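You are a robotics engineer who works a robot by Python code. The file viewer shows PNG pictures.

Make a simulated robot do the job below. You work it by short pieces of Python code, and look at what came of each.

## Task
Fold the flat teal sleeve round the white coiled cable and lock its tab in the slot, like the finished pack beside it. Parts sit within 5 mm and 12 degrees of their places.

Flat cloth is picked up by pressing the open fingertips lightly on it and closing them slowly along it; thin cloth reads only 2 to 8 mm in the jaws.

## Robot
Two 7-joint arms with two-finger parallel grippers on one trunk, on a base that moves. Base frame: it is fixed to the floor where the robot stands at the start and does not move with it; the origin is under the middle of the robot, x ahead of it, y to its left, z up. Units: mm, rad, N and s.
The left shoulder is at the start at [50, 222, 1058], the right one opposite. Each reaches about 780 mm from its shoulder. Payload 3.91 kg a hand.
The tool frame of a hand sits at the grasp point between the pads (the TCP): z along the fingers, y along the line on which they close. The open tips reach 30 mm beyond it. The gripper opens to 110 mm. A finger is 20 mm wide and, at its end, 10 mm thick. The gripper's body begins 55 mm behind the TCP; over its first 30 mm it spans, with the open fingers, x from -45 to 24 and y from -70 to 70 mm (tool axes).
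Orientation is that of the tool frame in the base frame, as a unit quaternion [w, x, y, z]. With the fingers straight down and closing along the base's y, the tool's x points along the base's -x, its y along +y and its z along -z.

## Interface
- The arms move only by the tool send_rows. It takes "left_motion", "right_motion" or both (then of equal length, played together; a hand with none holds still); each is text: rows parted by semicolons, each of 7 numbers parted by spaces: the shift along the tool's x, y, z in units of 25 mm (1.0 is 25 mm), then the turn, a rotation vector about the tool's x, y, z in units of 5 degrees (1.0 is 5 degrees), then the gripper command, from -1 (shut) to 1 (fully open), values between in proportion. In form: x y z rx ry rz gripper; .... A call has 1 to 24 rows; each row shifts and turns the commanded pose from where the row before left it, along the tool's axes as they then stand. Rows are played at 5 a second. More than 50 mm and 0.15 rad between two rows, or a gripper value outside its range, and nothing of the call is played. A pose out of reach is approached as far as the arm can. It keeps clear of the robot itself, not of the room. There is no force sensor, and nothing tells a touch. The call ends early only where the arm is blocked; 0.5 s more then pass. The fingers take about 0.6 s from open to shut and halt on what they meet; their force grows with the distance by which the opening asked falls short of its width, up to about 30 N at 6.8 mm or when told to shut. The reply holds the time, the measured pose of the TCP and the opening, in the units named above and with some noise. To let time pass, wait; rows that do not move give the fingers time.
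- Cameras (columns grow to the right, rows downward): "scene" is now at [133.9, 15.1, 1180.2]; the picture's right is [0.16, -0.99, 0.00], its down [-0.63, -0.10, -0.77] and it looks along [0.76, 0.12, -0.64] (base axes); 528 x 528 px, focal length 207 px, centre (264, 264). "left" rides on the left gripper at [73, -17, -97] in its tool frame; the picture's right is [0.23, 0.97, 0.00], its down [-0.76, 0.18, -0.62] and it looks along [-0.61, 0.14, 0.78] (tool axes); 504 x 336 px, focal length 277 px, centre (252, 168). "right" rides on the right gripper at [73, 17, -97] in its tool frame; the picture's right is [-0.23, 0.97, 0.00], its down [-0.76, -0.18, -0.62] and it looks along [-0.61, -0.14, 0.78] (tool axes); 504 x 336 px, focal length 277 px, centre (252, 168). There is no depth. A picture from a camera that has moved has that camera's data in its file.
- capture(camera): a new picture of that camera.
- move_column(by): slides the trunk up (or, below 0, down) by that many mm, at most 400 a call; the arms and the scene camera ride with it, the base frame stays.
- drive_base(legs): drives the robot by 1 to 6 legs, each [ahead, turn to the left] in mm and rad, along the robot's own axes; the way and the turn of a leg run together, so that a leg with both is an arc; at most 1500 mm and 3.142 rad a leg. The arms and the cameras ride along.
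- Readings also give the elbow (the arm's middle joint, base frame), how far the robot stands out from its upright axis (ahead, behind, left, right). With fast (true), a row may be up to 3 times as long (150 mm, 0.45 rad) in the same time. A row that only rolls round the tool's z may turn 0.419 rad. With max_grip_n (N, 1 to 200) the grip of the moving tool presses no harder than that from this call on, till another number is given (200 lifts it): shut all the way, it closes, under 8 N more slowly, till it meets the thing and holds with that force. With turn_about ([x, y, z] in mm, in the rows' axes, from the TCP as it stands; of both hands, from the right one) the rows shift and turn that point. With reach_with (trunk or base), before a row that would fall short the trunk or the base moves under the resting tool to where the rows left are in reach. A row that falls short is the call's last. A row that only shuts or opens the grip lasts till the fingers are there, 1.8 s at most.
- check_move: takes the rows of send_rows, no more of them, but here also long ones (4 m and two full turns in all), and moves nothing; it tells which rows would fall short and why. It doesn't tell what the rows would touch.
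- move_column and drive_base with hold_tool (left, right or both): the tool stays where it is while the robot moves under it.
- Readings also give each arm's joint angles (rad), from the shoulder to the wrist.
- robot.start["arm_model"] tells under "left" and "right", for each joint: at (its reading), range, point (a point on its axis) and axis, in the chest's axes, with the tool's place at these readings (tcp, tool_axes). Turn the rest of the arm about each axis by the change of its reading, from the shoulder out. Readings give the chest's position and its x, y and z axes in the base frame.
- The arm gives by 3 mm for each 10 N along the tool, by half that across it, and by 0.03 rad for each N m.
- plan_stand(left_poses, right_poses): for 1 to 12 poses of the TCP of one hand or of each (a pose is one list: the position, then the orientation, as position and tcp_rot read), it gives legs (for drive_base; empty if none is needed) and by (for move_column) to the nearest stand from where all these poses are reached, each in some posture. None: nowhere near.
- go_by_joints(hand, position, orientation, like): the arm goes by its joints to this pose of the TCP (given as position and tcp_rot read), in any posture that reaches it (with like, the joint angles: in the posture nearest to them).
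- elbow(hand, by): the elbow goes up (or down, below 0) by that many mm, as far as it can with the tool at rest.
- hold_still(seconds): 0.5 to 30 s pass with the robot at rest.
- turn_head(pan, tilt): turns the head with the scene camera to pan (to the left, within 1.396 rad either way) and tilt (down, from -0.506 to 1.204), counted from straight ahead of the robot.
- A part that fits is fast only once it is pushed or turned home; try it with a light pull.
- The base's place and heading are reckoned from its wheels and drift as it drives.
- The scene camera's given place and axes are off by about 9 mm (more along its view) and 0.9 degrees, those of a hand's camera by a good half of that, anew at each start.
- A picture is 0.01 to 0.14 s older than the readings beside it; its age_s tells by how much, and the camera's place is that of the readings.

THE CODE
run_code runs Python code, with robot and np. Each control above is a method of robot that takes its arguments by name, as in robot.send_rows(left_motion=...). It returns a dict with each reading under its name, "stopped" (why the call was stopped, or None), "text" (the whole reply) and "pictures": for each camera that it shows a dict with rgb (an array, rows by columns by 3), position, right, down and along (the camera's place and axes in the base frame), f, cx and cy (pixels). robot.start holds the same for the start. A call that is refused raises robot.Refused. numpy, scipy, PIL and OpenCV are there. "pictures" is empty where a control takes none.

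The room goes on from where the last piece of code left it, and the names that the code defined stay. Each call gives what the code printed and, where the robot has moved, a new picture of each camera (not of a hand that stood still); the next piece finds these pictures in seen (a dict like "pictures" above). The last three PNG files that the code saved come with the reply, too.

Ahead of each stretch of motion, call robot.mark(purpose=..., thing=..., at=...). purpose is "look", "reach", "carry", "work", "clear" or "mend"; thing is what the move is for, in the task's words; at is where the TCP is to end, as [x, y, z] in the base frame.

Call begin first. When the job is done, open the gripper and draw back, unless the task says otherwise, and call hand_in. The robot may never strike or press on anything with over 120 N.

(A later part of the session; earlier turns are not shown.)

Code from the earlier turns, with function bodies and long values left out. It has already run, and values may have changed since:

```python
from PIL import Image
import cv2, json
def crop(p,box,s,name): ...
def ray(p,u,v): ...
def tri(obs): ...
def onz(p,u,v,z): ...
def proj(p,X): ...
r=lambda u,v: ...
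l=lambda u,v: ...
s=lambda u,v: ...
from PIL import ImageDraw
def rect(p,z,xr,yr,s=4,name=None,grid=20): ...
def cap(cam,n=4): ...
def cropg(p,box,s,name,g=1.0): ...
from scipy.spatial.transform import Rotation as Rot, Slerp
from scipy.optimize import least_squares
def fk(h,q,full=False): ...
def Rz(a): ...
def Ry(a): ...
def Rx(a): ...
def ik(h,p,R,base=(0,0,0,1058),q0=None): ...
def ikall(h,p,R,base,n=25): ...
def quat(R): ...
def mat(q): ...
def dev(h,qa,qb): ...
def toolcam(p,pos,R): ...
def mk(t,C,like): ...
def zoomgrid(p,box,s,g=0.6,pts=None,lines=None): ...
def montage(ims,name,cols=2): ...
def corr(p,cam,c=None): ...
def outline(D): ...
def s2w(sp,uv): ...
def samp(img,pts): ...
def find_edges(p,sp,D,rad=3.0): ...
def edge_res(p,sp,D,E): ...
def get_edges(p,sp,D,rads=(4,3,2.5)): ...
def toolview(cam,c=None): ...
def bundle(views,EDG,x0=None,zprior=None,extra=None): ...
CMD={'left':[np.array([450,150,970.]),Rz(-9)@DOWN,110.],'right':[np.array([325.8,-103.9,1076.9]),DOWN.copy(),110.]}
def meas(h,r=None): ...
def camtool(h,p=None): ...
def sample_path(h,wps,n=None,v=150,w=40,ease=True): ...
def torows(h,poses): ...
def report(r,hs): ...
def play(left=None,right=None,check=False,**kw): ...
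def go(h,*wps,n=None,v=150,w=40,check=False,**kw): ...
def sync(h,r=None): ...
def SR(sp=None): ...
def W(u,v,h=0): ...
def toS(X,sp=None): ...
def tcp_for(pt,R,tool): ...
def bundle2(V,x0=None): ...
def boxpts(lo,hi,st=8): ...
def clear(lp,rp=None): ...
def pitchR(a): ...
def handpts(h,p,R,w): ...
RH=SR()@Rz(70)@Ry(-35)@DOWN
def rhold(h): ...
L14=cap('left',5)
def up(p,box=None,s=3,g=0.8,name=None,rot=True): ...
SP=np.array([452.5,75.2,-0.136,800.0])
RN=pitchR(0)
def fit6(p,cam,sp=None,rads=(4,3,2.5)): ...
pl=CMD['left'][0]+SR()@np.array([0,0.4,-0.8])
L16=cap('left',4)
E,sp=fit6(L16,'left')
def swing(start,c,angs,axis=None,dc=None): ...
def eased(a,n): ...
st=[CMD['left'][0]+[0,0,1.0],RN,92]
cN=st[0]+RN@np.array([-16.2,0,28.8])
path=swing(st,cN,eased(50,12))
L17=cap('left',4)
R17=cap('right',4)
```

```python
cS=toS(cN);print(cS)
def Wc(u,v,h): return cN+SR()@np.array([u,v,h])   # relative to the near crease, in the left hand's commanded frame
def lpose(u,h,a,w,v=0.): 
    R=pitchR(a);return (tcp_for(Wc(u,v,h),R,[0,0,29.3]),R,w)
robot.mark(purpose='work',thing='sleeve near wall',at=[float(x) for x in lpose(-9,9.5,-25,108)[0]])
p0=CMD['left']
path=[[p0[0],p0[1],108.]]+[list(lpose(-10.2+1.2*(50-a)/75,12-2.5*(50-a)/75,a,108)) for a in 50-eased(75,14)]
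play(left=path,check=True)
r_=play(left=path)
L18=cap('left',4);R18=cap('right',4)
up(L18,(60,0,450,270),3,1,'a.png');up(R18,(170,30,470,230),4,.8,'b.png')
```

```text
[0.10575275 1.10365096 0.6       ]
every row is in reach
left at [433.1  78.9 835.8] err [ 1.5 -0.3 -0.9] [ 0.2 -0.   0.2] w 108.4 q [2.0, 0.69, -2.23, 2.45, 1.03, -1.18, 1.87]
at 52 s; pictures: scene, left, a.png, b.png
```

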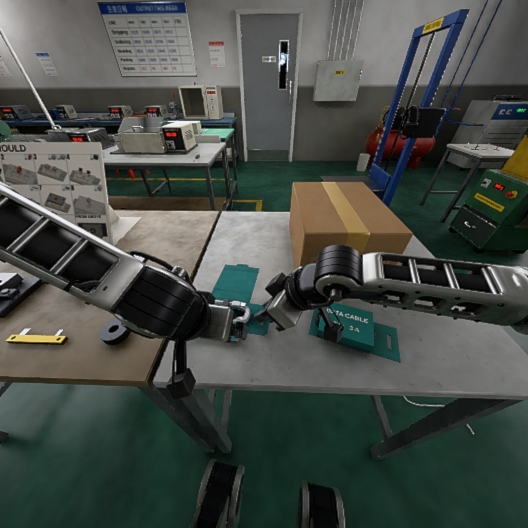

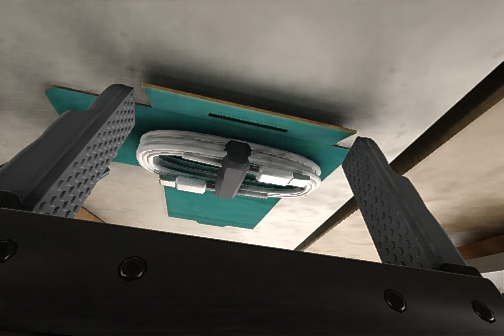

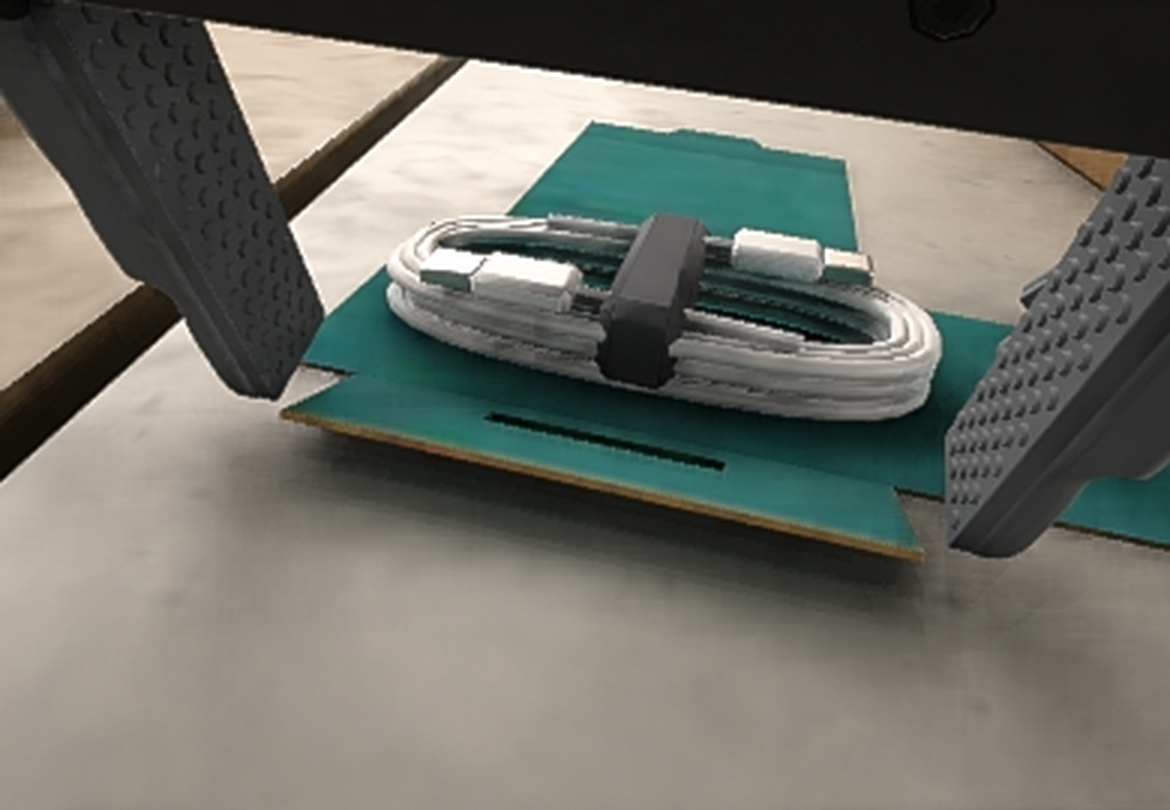

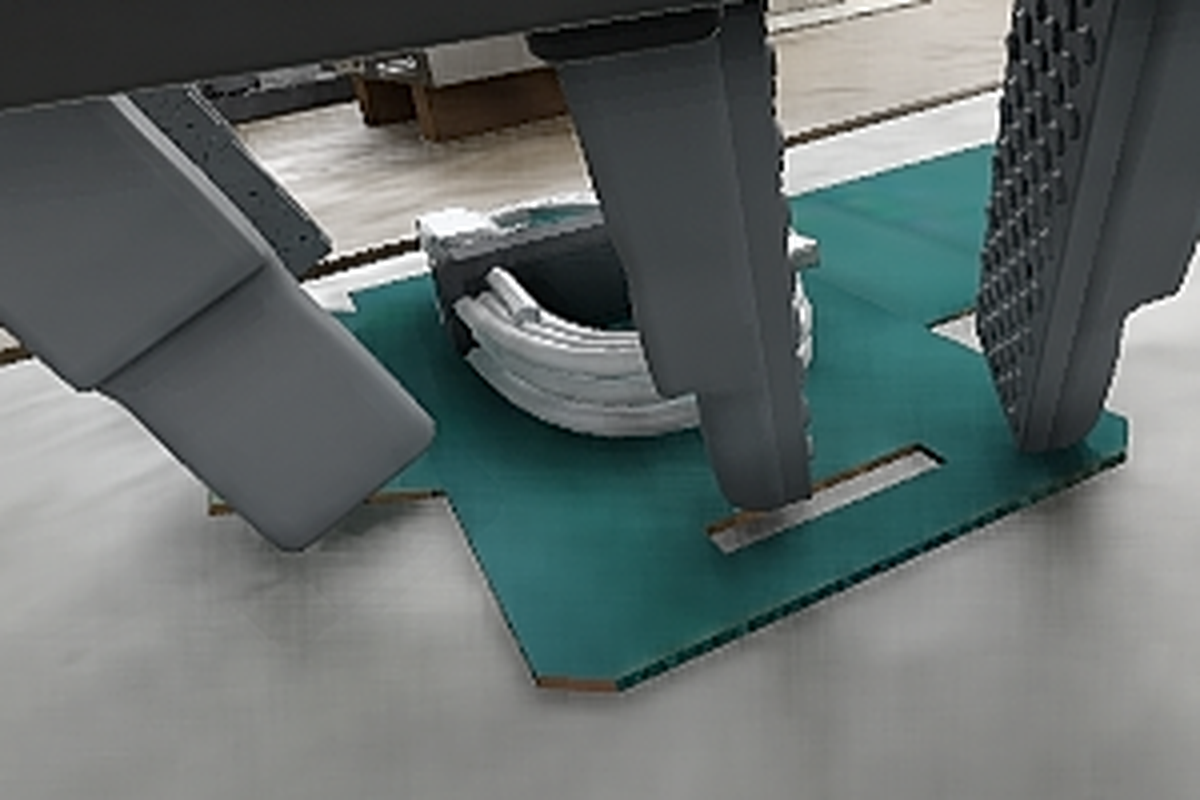

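```python
TH=1.2;LEN=dict(near=26.9,base=76.4,far=27.8,lid=77.7,lip=18.7,tab=9.5)
def chain(a):
    # a: near, far, lid, lip, tab (deg) -> hinge points (u,h) and directions
    an,af,al,ap,at=np.radians(a);o={}
    o['near']=(np.array([0,TH/2]),np.array([-np.cos(an),np.sin(an)]),np.array([np.sin(an),np.cos(an)]))
    o['base']=(np.array([0,TH/2]),np.array([1.,0]),np.array([0,1.]))
    p=np.array([LEN['base'],TH/2]);s_=0
    for k,x in zip(('far','lid','lip','tab'),(af,al,ap,at)):
        s_+=x;d=np.array([np.cos(s_),np.sin(s_)]);o[k]=(p,d,np.array([-d[1],d[0]]));p=p+d*LEN[k]
    return o
def pp(a,k,r,v,side=0):
    o,d,n=chain(a)[k];q=o+d*r+n*side*TH/2;return np.array([q[0],v,q[1]])
POLY={'near':[[(0,50),(26.9,50),(26.9,-50),(0,-50)],[(6.4,21),(11.3,21),(11.3,-21),(6.4,-21),(6.4,21)]],
 'base':[[(0,50),(0,66),(76.4,66),(76.4,50)],[(0,-50),(0,-105.5),(6,-111.5),(70.4,-111.5),(76.4,-105.5),(76.4,-50)]],
 'far':[[(0,50),(27.8,50),(27.8,-50),(0,-50)]],'lid':[[(0,50),(77.7,50),(77.7,-50),(0,-50)]],'lip':[[(0,50),(18.7,50),(18.7,-50),(0,-50)]],'tab':[[(0,18.6),(9.5,14.8),(9.5,-14.8),(0,-18.6)]]}
def overlay(p,cam,a,sp=None,box=(0,0,504,280),s=3,g=.8,rot=True,name=None,side=1,extra=None):
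    im=up(p,box,s,g,None,False);d=ImageDraw.Draw(im);pc=corr(p,cam);sp=SP if sp is None else sp
    for k,ls in POLY.items():
        for ln in ls:
            uv=proj(pc,s2w(sp,[pp(a,k,r,v,side) for r,v in ln]));d.line([((u-box[0])*s,(v-box[1])*s) for u,v in uv],fill='red')
    for ln in (extra or []):
        uv=proj(pc,ln);d.line([((u-box[0])*s,(v-box[1])*s) for u,v in uv],fill='yellow')
    if rot: im=im.rotate(180)
    if name: im.save(name)
    return im
def unrot(box,s): return lambda x,y:(box[2]-x/s,box[3]-y/s)
def fitpts(obs,a0,free,sp0=None,fitsp=(0,1,2,3),verbose=True):
    # obs: list of (cam, pic, [(panel,r,v,side,(u,v))]); each picture gets its own small offset
    sp0=np.array(SP if sp0 is None else sp0,float);nf=len(free)
    def un(x):
        a=np.array(a0,float);a[list(free)]=x[:nf];return a,[sp0+x[nf+4*i:nf+4*i+4] for i in range(len(obs))]
    def f(x):
        a,sps=un(x);res=[]
        for (cam,p,pts),sp in zip(obs,sps):
            pc=corr(p,cam)
            for k,r,v,sd,uv in pts: res.append((proj(pc,s2w(sp,[pp(a,k,r,v,sd)]))[0]-uv)/.7)
            res.append((sp-sp0)/np.array([2,2,.012,1.2]))
        return np.concatenate(res)
    s_=least_squares(f,np.r_[np.array(a0,float)[list(free)],np.zeros(4*len(obs))],x_scale='jac');a,sps=un(s_.x)
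    if verbose: print('angles',np.round(a,1),'+-',np.round(np.sqrt(np.diag(np.linalg.inv(s_.jac.T@s_.jac)))[:nf],1),'sp',np.round(sps,3).tolist(),'cost',round(s_.cost,1))
    return a,sps
ul=unrot((60,0,450,270),3);ur=unrot((170,30,470,230),4)
A,sps=fitpts([('left',L18,[('near',26.9,50,1,ul(281,411)),('near',26.9,-50,1,ul(922,552)),('base',0,-50,1,ul(897,489)),('base',0,50,1,ul(356,372)),('base',0,66,1,ul(300,364)),('lip',18.7,50,1,ul(592,122)),('lip',18.7,-50,1,ul(845,160))])],[20,0,0,0,0],[0])
overlay(L18,'left',A,sps[0],(30,30,400,260),3.5,1,name='a.png');overlay(R18,'right',A,SP,(100,30,470,230),3.5,name='b.png')
print(toS(camtool('left',L18)[0],sps[0]),toS(CMD['left'][0]))
```

```text
angles [17.4  0.   0.   0.   0. ] +- [0.7] sp [[455.642, 74.946, -0.14, 800.697]] cost 45.0
[-22.91739051   0.28671085  36.34297093] [-21.27696232   1.10365096  36.65481816]
at 52 s; pictures: a.png, b.png
```

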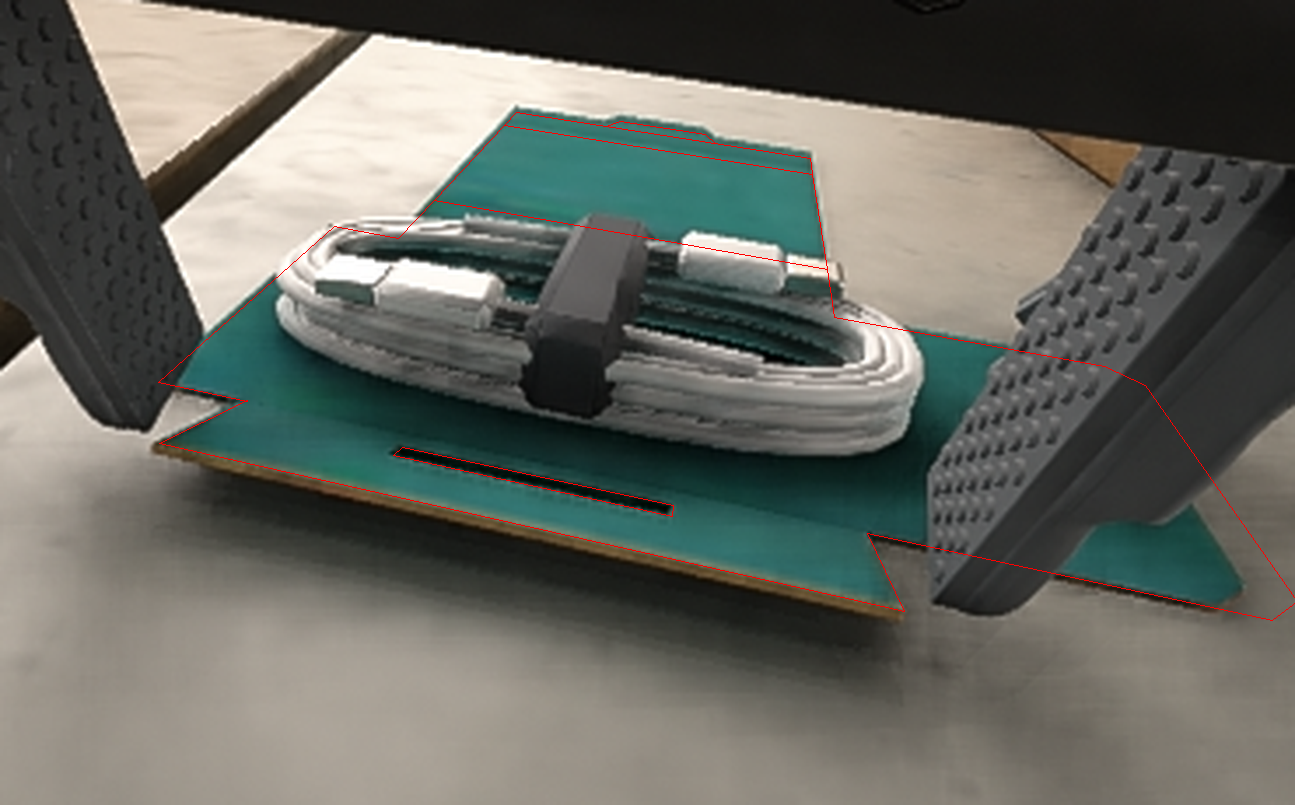

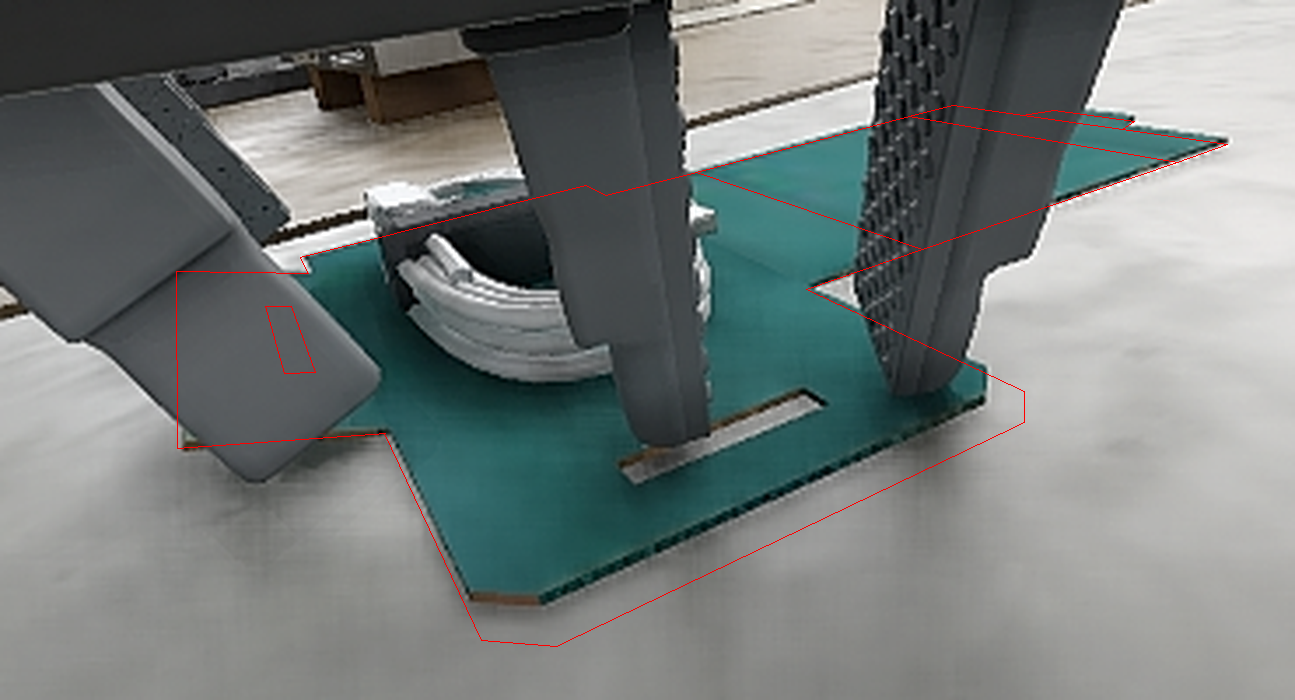

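```python
POLY['base'][1]=[(0,-50),(0,-98.5),(6,-104.5),(70.4,-104.5),(76.4,-98.5),(76.4,-50)]
cN=cN+SR()@np.array([1.0,0,0])
def npose(phi,a,w,r=21.0,al=3.3,lat=-0.2):
    R=pitchR(a);f=np.radians(phi)
    return [tcp_for(Wc(-r*np.cos(f),0,r*np.sin(f)),R,[-lat,0,29.3-al]),R,w]
g=npose(17.5,-15,108);print(toS(g[0]+g[1]@[10,0,29.3]))
robot.mark(purpose='work',thing='sleeve near wall',at=[float(x) for x in npose(118,25,92)[0]])
go('left',g,n=4)
r_=play(left=[[g[0],g[1],92.]],max_grip_n=4)
if r_['left_gripper_width']>98:
    path=[npose(17.5+x,-15+40*x/102.5,92) for x in eased(77.5,11)]
    r_=play(left=path)
L19=cap('left',4);R19=cap('right',4)
overlay(L19,'left',[95,0,0,0,0],SP,(30,30,400,260),3.5,1,name='a.png');overlay(R19,'right',[95,0,0,0,0],SP,(170,30,470,230),4,name='b.png')
```

```text
[-27.53427346   1.10365096   1.19083992]
left at [427.6  78.8 832. ] err [ 0.2 -0.9 -0.1] [-0.3 -0.1  0. ] w 108.4 q [2.0, 0.7, -2.2, 2.37, 1.27, -1.12, 1.69]
left at [427.3  79.1 831.9] err [-0.1 -0.6 -0.2] [-0.1 -0.2  0. ] w 99.5 q [2.0, 0.7, -2.2, 2.37, 1.27, -1.12, 1.7]
left at [462.5  76.3 845.4] err [-0.   1.4 -1.2] [0.2 0.1 0.4] w 99.5 q [1.91, 0.62, -2.08, 1.84, 2.01, -1.33, 1.04]
at 57 s; pictures: scene, left, a.png, b.png
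```

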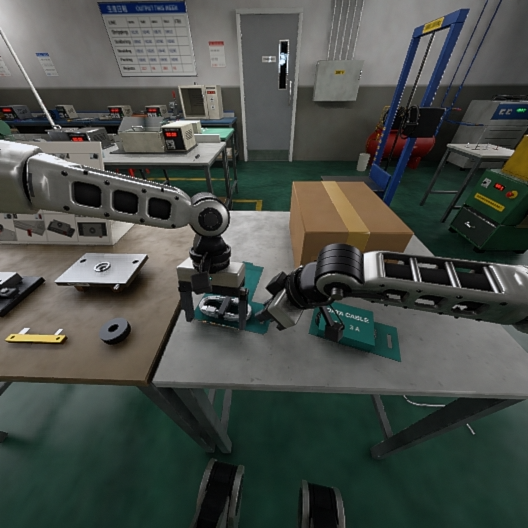

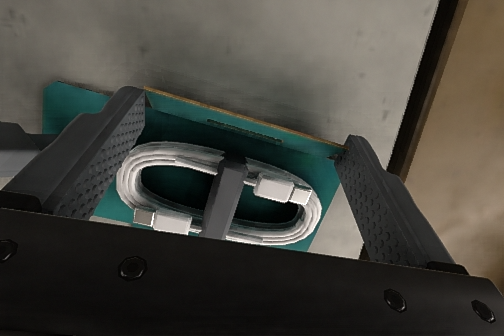

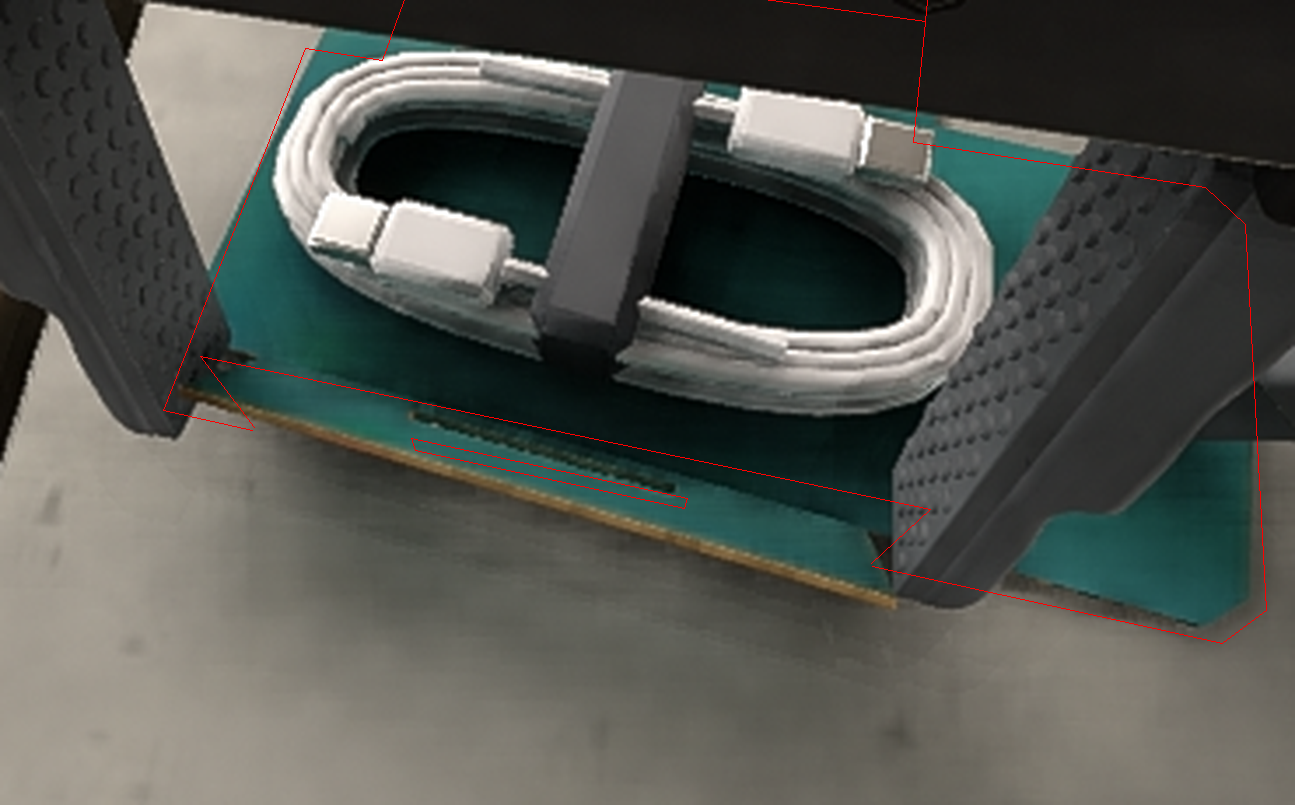

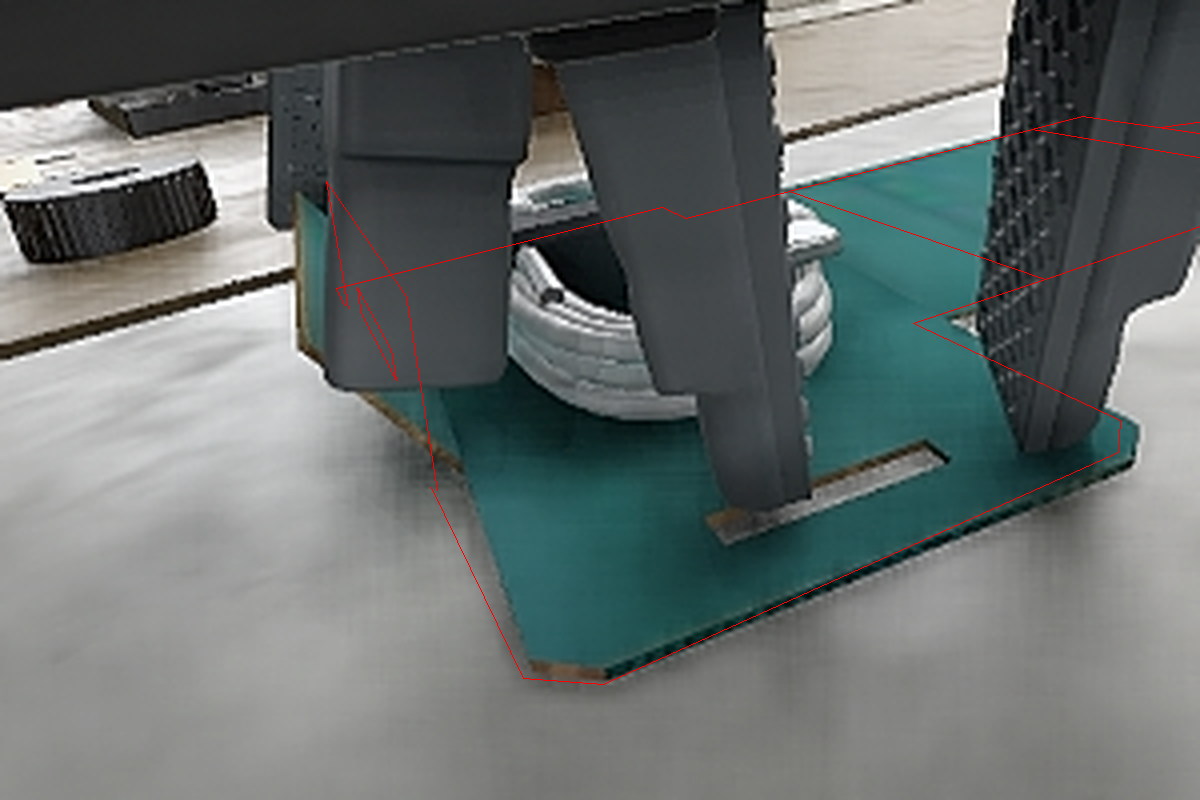

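```python
def s2w6(sp,P_):
    P_=np.atleast_2d(np.array(P_,float))
    R=Rz(np.degrees(sp[2]))
    if len(sp)>4: R=R@Rot.from_rotvec([sp[4],sp[5],0]).as_matrix()
    if P_.shape[1]==2: P_=np.c_[P_,np.zeros(len(P_))]
    return np.array([sp[0],sp[1],sp[3]])+P_@R.T
s2w=s2w6
def fit3(obs,a0,free,sp0=None,tilt=True,sig=(10,10,.2,5,.1,.1),off=1.0):
    sp0=np.r_[np.array(SP if sp0 is None else sp0,float),0,0][:6];nf=len(free);sig=np.array(sig,float)
    if not tilt: sig[3]=0.7;sig[4:]=0.003
    def un(x):
        a=np.array(a0,float);a[list(free)]=x[:nf];return a,sp0+x[nf:nf+6],x[nf+6:].reshape(-1,3)
    def f(x):
        a,sp,d=un(x);res=[(sp-sp0)/sig,d.ravel()/off]
        for (cam,p,pts),dd in zip(obs,d):
            pc=corr(p,cam)
            for k,r,v,sd,uv in pts: res.append((proj(pc,s2w(sp,[pp(a,k,r,v,sd)])+dd)[0]-uv)/.7)
        return np.concatenate(res)
    s_=least_squares(f,np.r_[np.array(a0,float)[list(free)],np.zeros(6+3*len(obs))],x_scale='jac');a,sp,d=un(s_.x)
    print('angles',np.round(a,1),'+-',np.round(np.sqrt(np.diag(np.linalg.inv(s_.jac.T@s_.jac)))[:nf],1),'sp',np.round(sp,3).tolist(),'off',np.round(d,1).tolist(),'cost',round(s_.cost,1))
    return a,sp,d
def spo(sp,d): return np.array(sp)+np.r_[d[0],d[1],0,d[2],np.zeros(len(sp)-4)]
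ul=unrot((30,30,400,260),3.5);ur=unrot((170,30,470,230),4)
obs=[('left',L19,[('near',26.9,50,1,ul(182,388)),('near',26.9,-50,1,ul(893,600)),('base',0,-50,1,ul(868,533)),('base',0,50,1,ul(256,358)),('base',0,-98.5,1,ul(1197,622)),('base',6,-104.5,1,ul(1245,598)),('base',76.4,-50,1,ul(938,122))]),
('right',R19,[('near',26.9,50,1,ur(300,194)),('near',26.9,-50,1,ur(303,343)),('base',0,-50,1,ur(464,462)),('base',0,-98.5,1,ur(531,660)),('base',6,-104.5,1,ur(604,668)),('base',70.4,-104.5,1,ur(1138,455)),('base',76.4,-98.5,1,ur(1139,425)),('base',76.4,-50,1,ur(945,318))])]
A,sp,d=fit3(obs,[60,0,0,0,0],[0])
overlay(L19,'left',A,spo(sp,d[0]),(30,30,400,260),3.5,1,name='a.png');overlay(R19,'right',A,spo(sp,d[1]),(100,30,470,230),3.5,name='b.png')
for q in [(0,50,0),(0,-50,0),(76,50,0),(76,-50,0),(30,-88,0),(66,-98,0)]: print(q,np.round(toS(s2w(sp,[q])[0]),1))
```

```text
angles [57.4  0.   0.   0.   0. ] +- [0.6] sp [461.202, 76.348, -0.205, 801.053, 0.019, -0.004] off [[0.3, -0.4, -0.4], [-0.2, 0.5, 0.4]] cost 19.8
(0, 50, 0) [11.9 52.2  2. ]
(0, -50, 0) [  5.  -47.6   0.1]
(76, 50, 0) [87.7 47.   2.3]
(76, -50, 0) [ 80.9 -52.8   0.4]
(30, -88, 0) [ 32.4 -87.5  -0.5]
(66, -98, 0) [  67.6 -100.    -0.5]
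at 57 s; pictures: a.png, b.png
```

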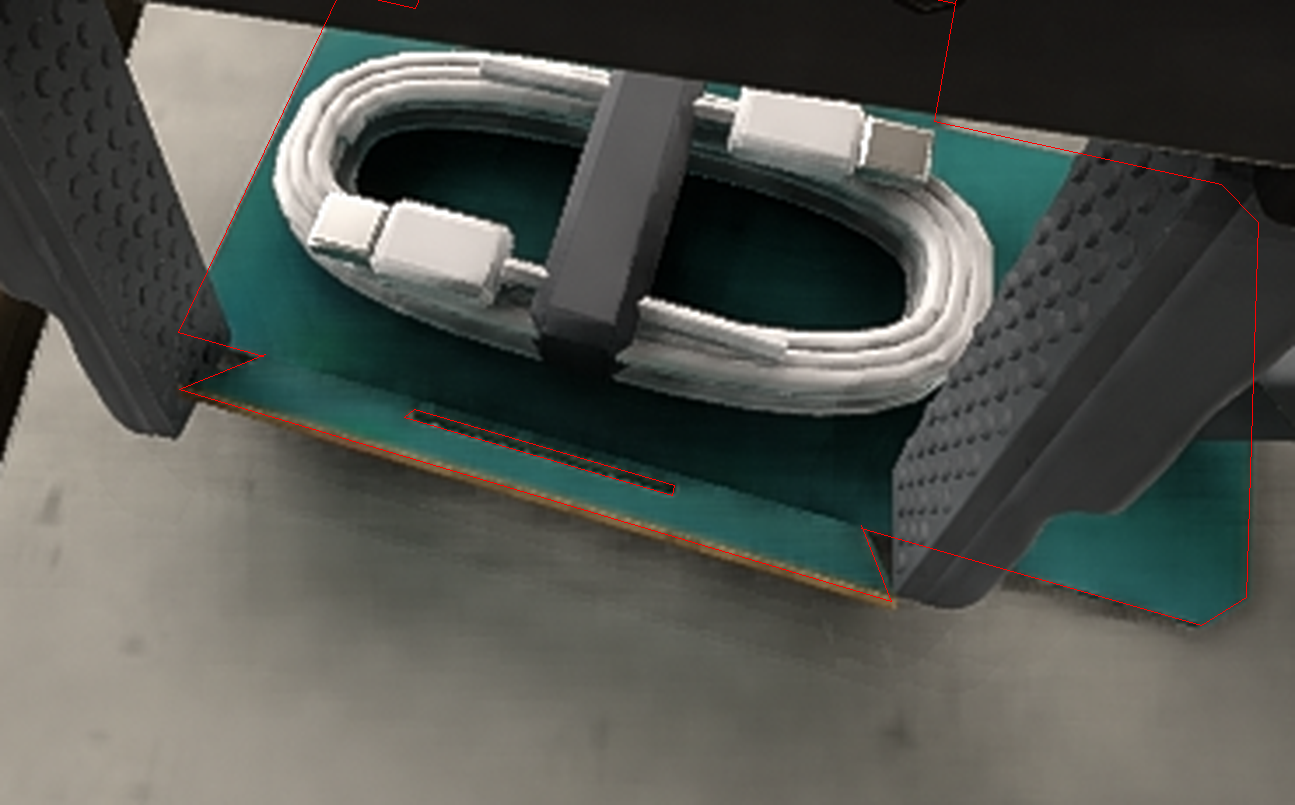

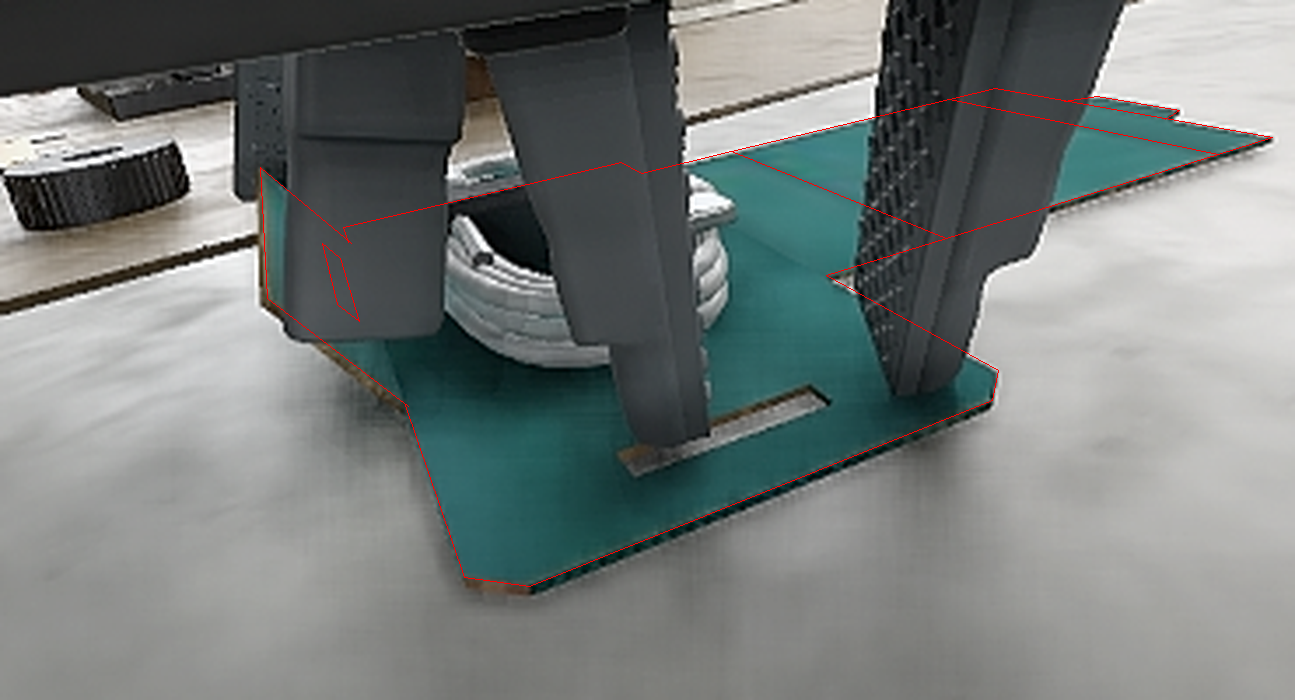

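```python
def in_cmd(h,p,sp):
    # sleeve pose as seen by this hand's camera, re-expressed relative to the hand's commanded pose
    pt,Rt=camtool(h,p);pc,Rc=CMD[h][0],CMD[h][1];M=Rc@Rt.T
    return lambda q:(pc+(s2w(sp,q)-pt)@M.T)
F=in_cmd('left',L19,spo(sp,d[0]))
e=F([(0,50,.6),(0,-50,.6)]);c=e.mean(0);ax=e[0]-e[1];ax/=np.linalg.norm(ax);print(c,ax)
angs=eased(31,8)
path=swing(CMD['left'],c,angs,ax,[[0,0,-0.9*x/31] for x in angs])
# lay the base flat again on the way
path=[[c+Rot.from_rotvec(SR()[:,0]*-0.015*(i+1)/8).apply(x[0]-c),Rot.from_rotvec(SR()[:,0]*-0.015*(i+1)/8).as_matrix()@x[1],92] for i,x in enumerate(path)]
x=path[-1];print(clear([x[0],x[1],100]),[np.round(toS(x[0]+x[1]@[-10,s_*50,z],sp),1) for s_ in (1,-1) for z in (29.3,15)])
robot.mark(purpose='work',thing='sleeve near wall',at=[float(v) for v in x[0]])
r_=play(left=path,right=sample_path('right',[(rhold(-3.5),RH,24)],n=3))
L20=cap('left',4);R20=cap('right',4)
overlay(L20,'left',[88,0,0,0,0],sp[:4]-[0,0,0,1],(30,0,400,260),3.5,1,name='a.png');overlay(R20,'right',[88,0,0,0,0],sp[:4]-[0,0,0,1],(170,30,470,230),4,name='b.png')
```

```text
[461.93385501  74.74050939 802.90417245] [0.20847127 0.97788868 0.01653686]
{'body': (37, 53), 'wrist': (78, 89), 'cam': (71, 145), 'fing': (10, 10)} [array([ 6.4, 49. , 11.9]), array([16.7, 49.5, 21.8]), array([ 13. , -50.7,   9.3]), array([ 23.4, -50.3,  19.2])]
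left at [484.2  71.6 840.6] err [-0.3  0.7  1.4] [-0.8  0.4 -0.3] w 99.5 q [1.68, 0.38, -2.06, 1.23, 2.37, -1.81, 0.73]
right at [486.4 -32.1 831.8] err [ 0.9 -2.4  5. ] [-0.3 -0.6 -0.2] w 24.3 q [1.4, 0.48, -1.6, 1.92, -1.94, 0.93, -2.84]
at 60 s; pictures: scene, left, a.png, b.png
```

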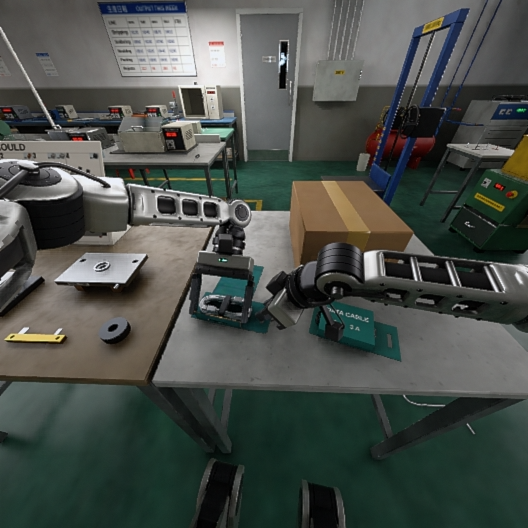

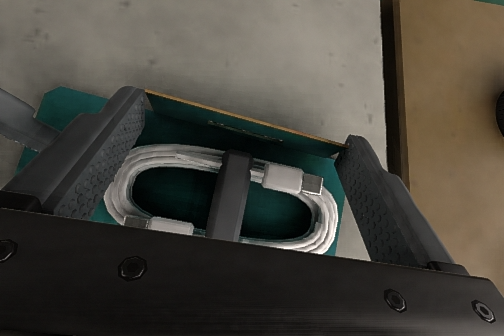

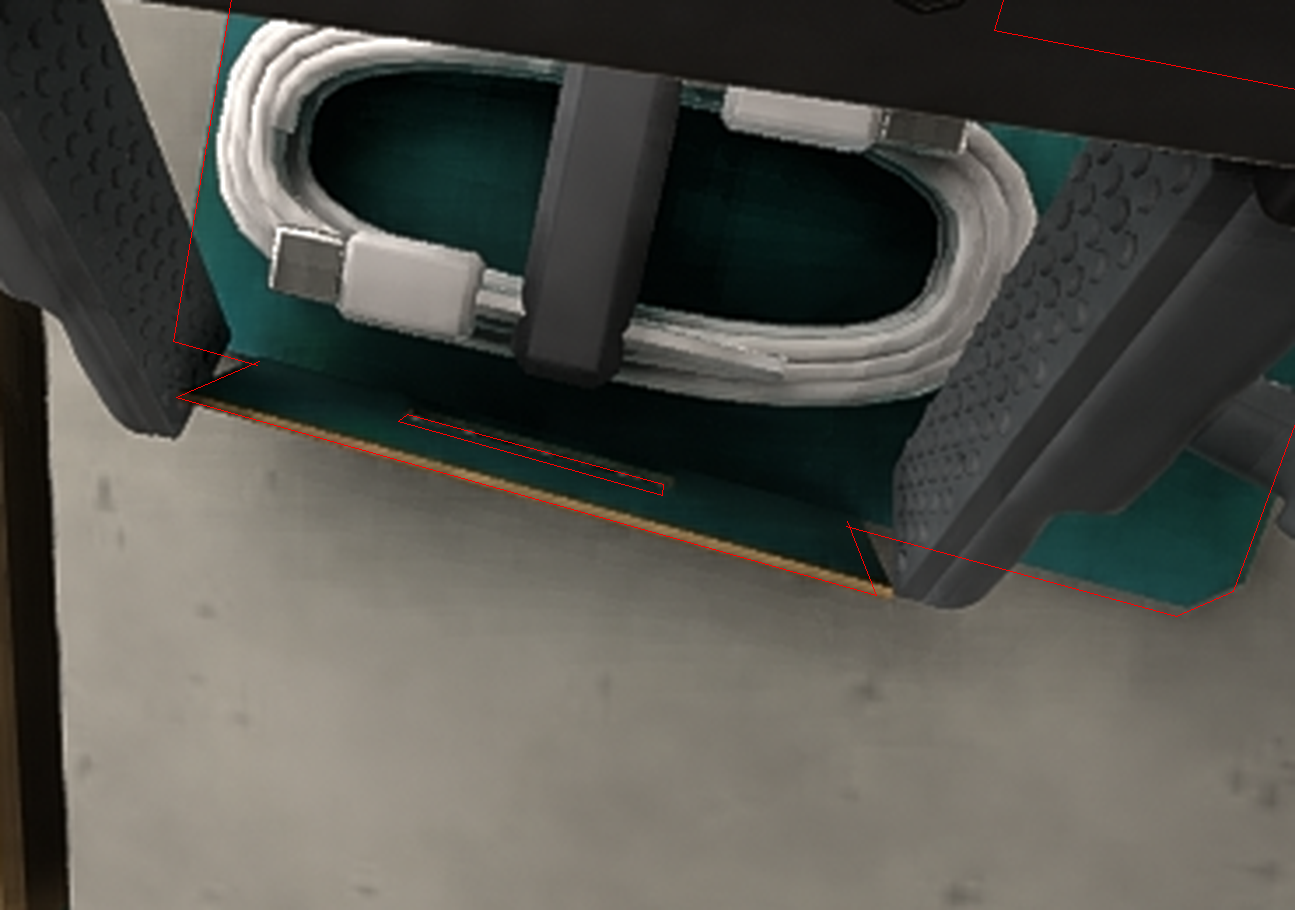

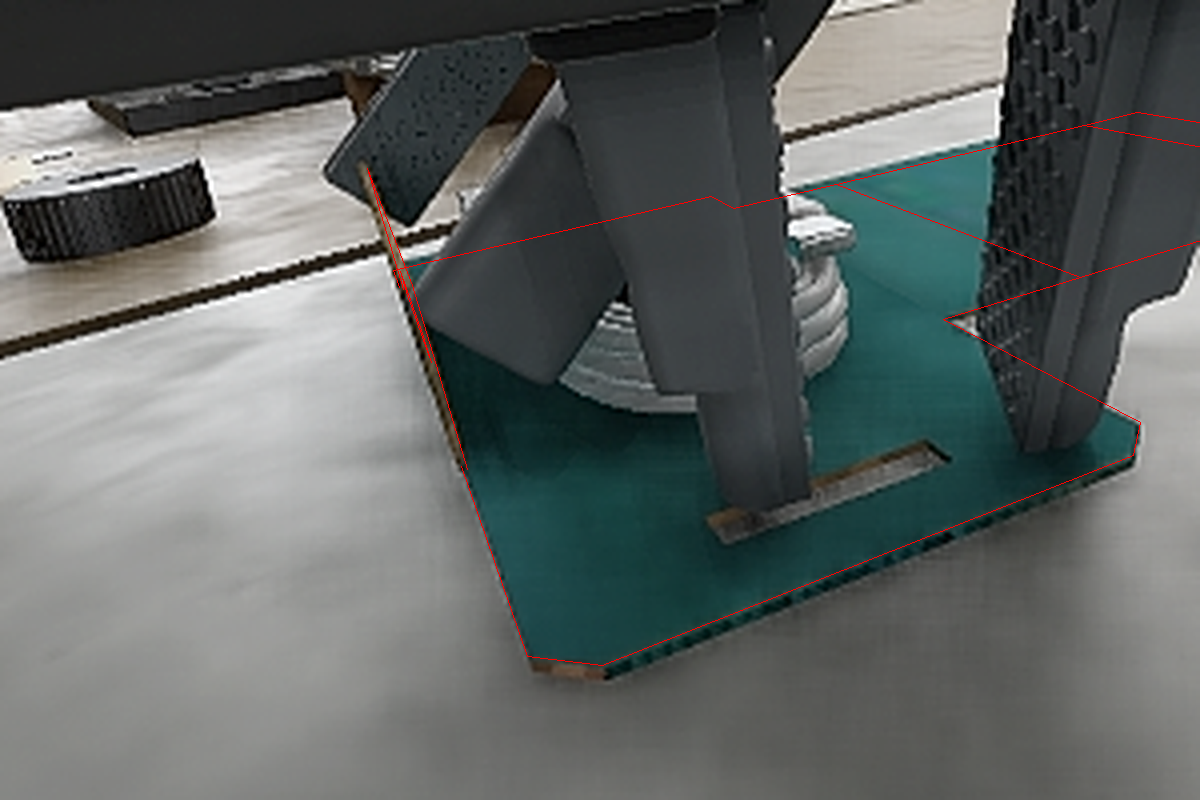

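```python
SP=np.array([461.2,76.3,-0.205,800.0])
cN=W(0,0,.6)+np.array([0.5,-1.0,0])
def tipc(x): return x[0]+x[1]@[0,0,29.3]
def gpose(phi,a,w,r=16,lat=6.5,c=None):
    R=pitchR(a);f=np.radians(phi);c=cN if c is None else c
    return [tcp_for(c+SR()@np.array([-r*np.cos(f),0,r*np.sin(f)]),R,[-lat,0,29.3]),R,w]
g=gpose(55,-25,109);p0=CMD['left'];t0=tipc(p0);t1=tipc(g);print(toS(t0),toS(t1))
sl=Slerp([0,1],Rot.from_matrix([p0[1],g[1]]));path=[[p0[0],p0[1],109.]]
for t in eased(1,13):
    R=sl(t).as_matrix();path.append([tcp_for(t0+(t1-t0)*min(1,t*1.3),R,[0,0,29.3]),R,109.])
robot.mark(purpose='work',thing='sleeve near wall',at=[float(v) for v in g[0]])
r_=play(left=path)
L21=cap('left',4);R21=cap('right',4)
overlay(L21,'left',[55,0,0,0,0],SP,(30,0,400,260),3.5,1,name='a.png');overlay(R21,'right',[55,0,0,0,0],SP,(170,30,470,230),4,name='b.png')
```

```text
[ 2.81232173 -1.42177574 18.87265422] [-14.37512595  -0.8772774   10.95941401]
left at [434.8  79.7 838.3] err [-0.  -1.2  0.8] [ 0.2 -0.1  0. ] w 109.7 q [2.0, 0.74, -2.22, 2.46, 1.02, -1.15, 1.76]
at 64 s; pictures: scene, left, a.png, b.png
```

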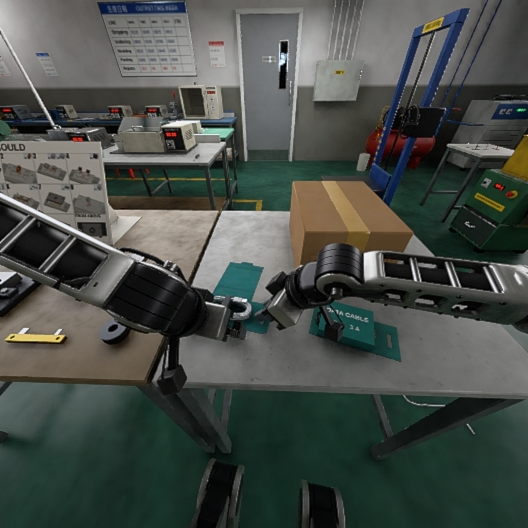

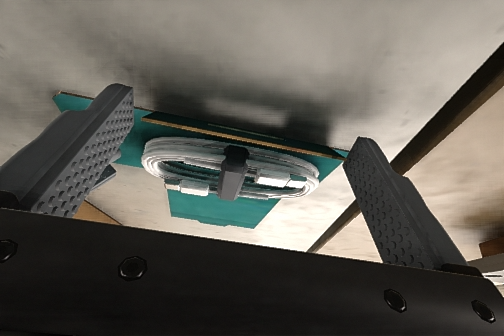

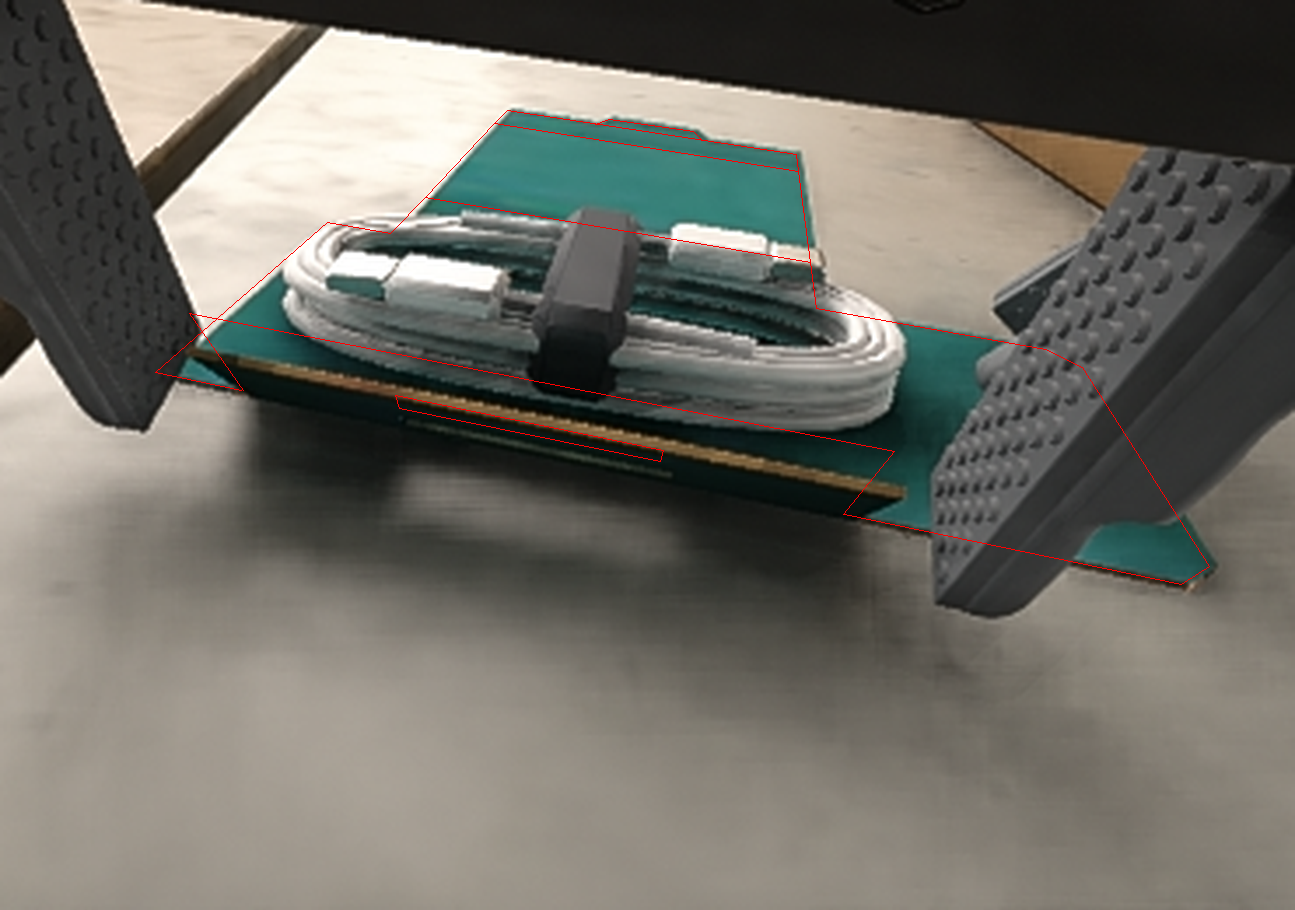

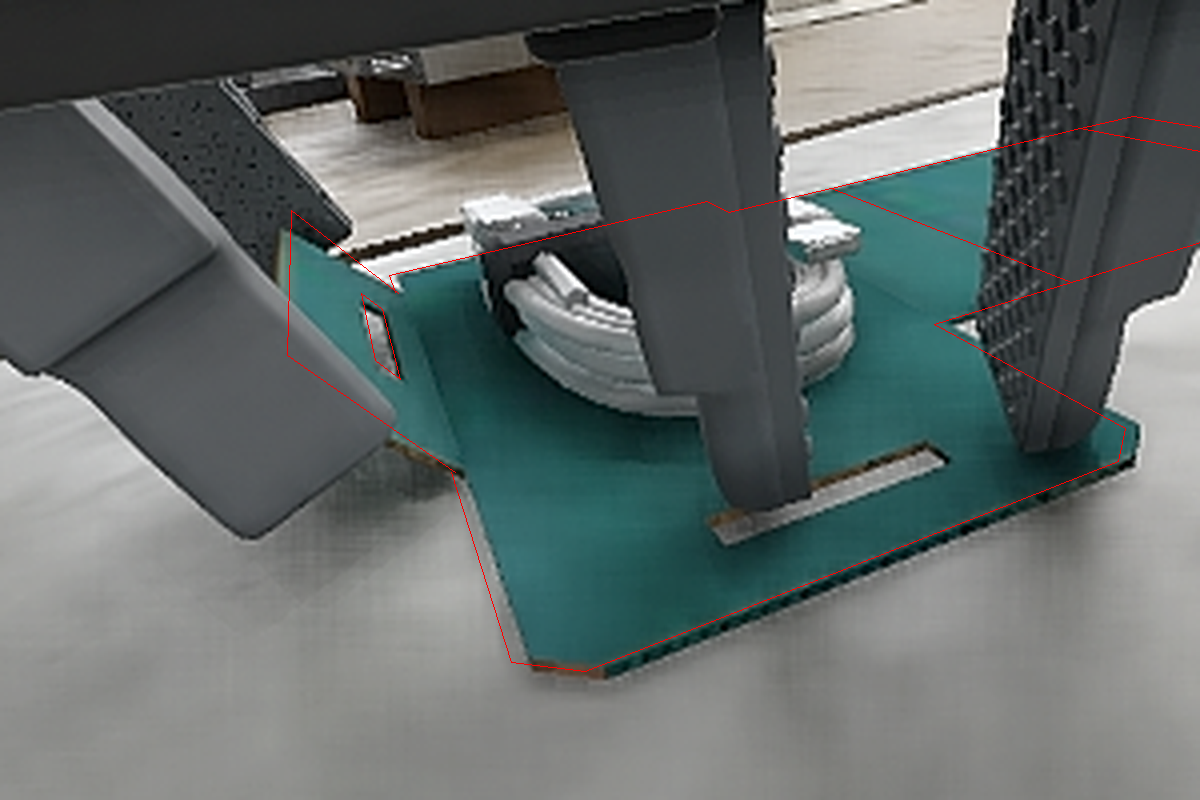

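```python
ul=unrot((30,0,400,260),3.5);ur=unrot((170,30,470,230),4)
obs=[('left',L21,[('near',26.9,50,1,ul(190,347)),('near',26.9,-50,1,ul(906,488)),('base',0,-98.5,1,ul(1190,584)),('base',6,-104.5,1,ul(1216,568)),('lip',18.7,50,1,ul(512,108)),('lip',18.7,-50,1,ul(802,152)),('base',0,50,0,ul(245,392))]),
('right',R21,[('near',26.9,50,1,ur(285,229)),('base',0,-50,1,ur(466,469)),('base',0,-98.5,1,ur(531,660)),('base',6,-104.5,1,ur(604,668)),('base',70.4,-104.5,1,ur(1138,455)),('base',76.4,-98.5,1,ur(1139,425)),('base',76.4,-50,1,ur(948,322))])]
A,sp,d=fit3(obs,[45,0,0,0,0],[0],tilt=False)
def rectS(p,cam,sp,h,ur_,vr_,s=5,name=None,grid=10,g=.7):
    us=np.arange(ur_[1],ur_[0],-1/s);vs=np.arange(vr_[1],vr_[0],-1/s);U,V=np.meshgrid(us,vs,indexing='ij')
    uv=proj(corr(p,cam),s2w(sp,np.c_[U.ravel(),V.ravel(),np.full(U.size,h)])).astype(np.float32).reshape(U.shape+(2,))
    im=Image.fromarray(cv2.remap((255*(p['rgb']/255.)**g).astype(np.uint8),uv[...,0]-.5,uv[...,1]-.5,cv2.INTER_CUBIC));dd=ImageDraw.Draw(im)
    for u in range(int(np.ceil(ur_[0]/grid))*grid,ur_[1],grid):
        y=(ur_[1]-u)*s;dd.text((2,y-5),str(u),fill='red')
        for v in range(int(np.ceil(vr_[0]/grid))*grid,vr_[1],grid):
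            x=(vr_[1]-v)*s;dd.ellipse([x-1,y-1,x+1,y+1],fill='red')
    for v in range(int(np.ceil(vr_[0]/grid))*grid,vr_[1],grid): dd.text(((vr_[1]-v)*s-6,2),str(v),fill='red')
    if name: im.save(name)
    return im
u20=unrot((30,0,400,260),3.5)
A20,sp20,d20=fit3([('left',L20,[('near',26.9,50,1,u20(190,395)),('near',26.9,-50,1,u20(890,587)),('base',0,-98.5,1,u20(1185,607)),('base',6,-104.5,1,u20(1240,583)),('base',0,-50,1,u20(862,525))])],[88,0,0,0,0],[0],tilt=False)
montage([rectS(L14,'left',np.array([454.2,74.35,-0.135,800.5]),21,(-5,85),(-70,70),4.8),rectS(L19,'left',np.array([461.5,75.95,-0.205,800.65,0.019,-0.004]),21,(-5,85),(-70,70),4.8),rectS(L20,'left',spo(sp20,d20[0]),21,(-5,85),(-70,70),4.8),rectS(L21,'left',spo(sp,d[0]),21,(-5,85),(-70,70),4.8)],'a.png')
```

```text
angles [44.2  0.   0.   0.   0. ] +- [0.7] sp [462.05, 74.903, -0.205, 800.08, 0.001, -0.003] off [[-0.7, -0.1, -0.0], [0.7, 0.0, 0.2]] cost 8.9
angles [89.2  0.   0.   0.   0. ] +- [1.] sp [461.171, 74.752, -0.197, 799.622, 0.002, 0.0] off [[-0.0, -0.0, -0.8]] cost 4.4
at 64 s; pictures: a.png
```

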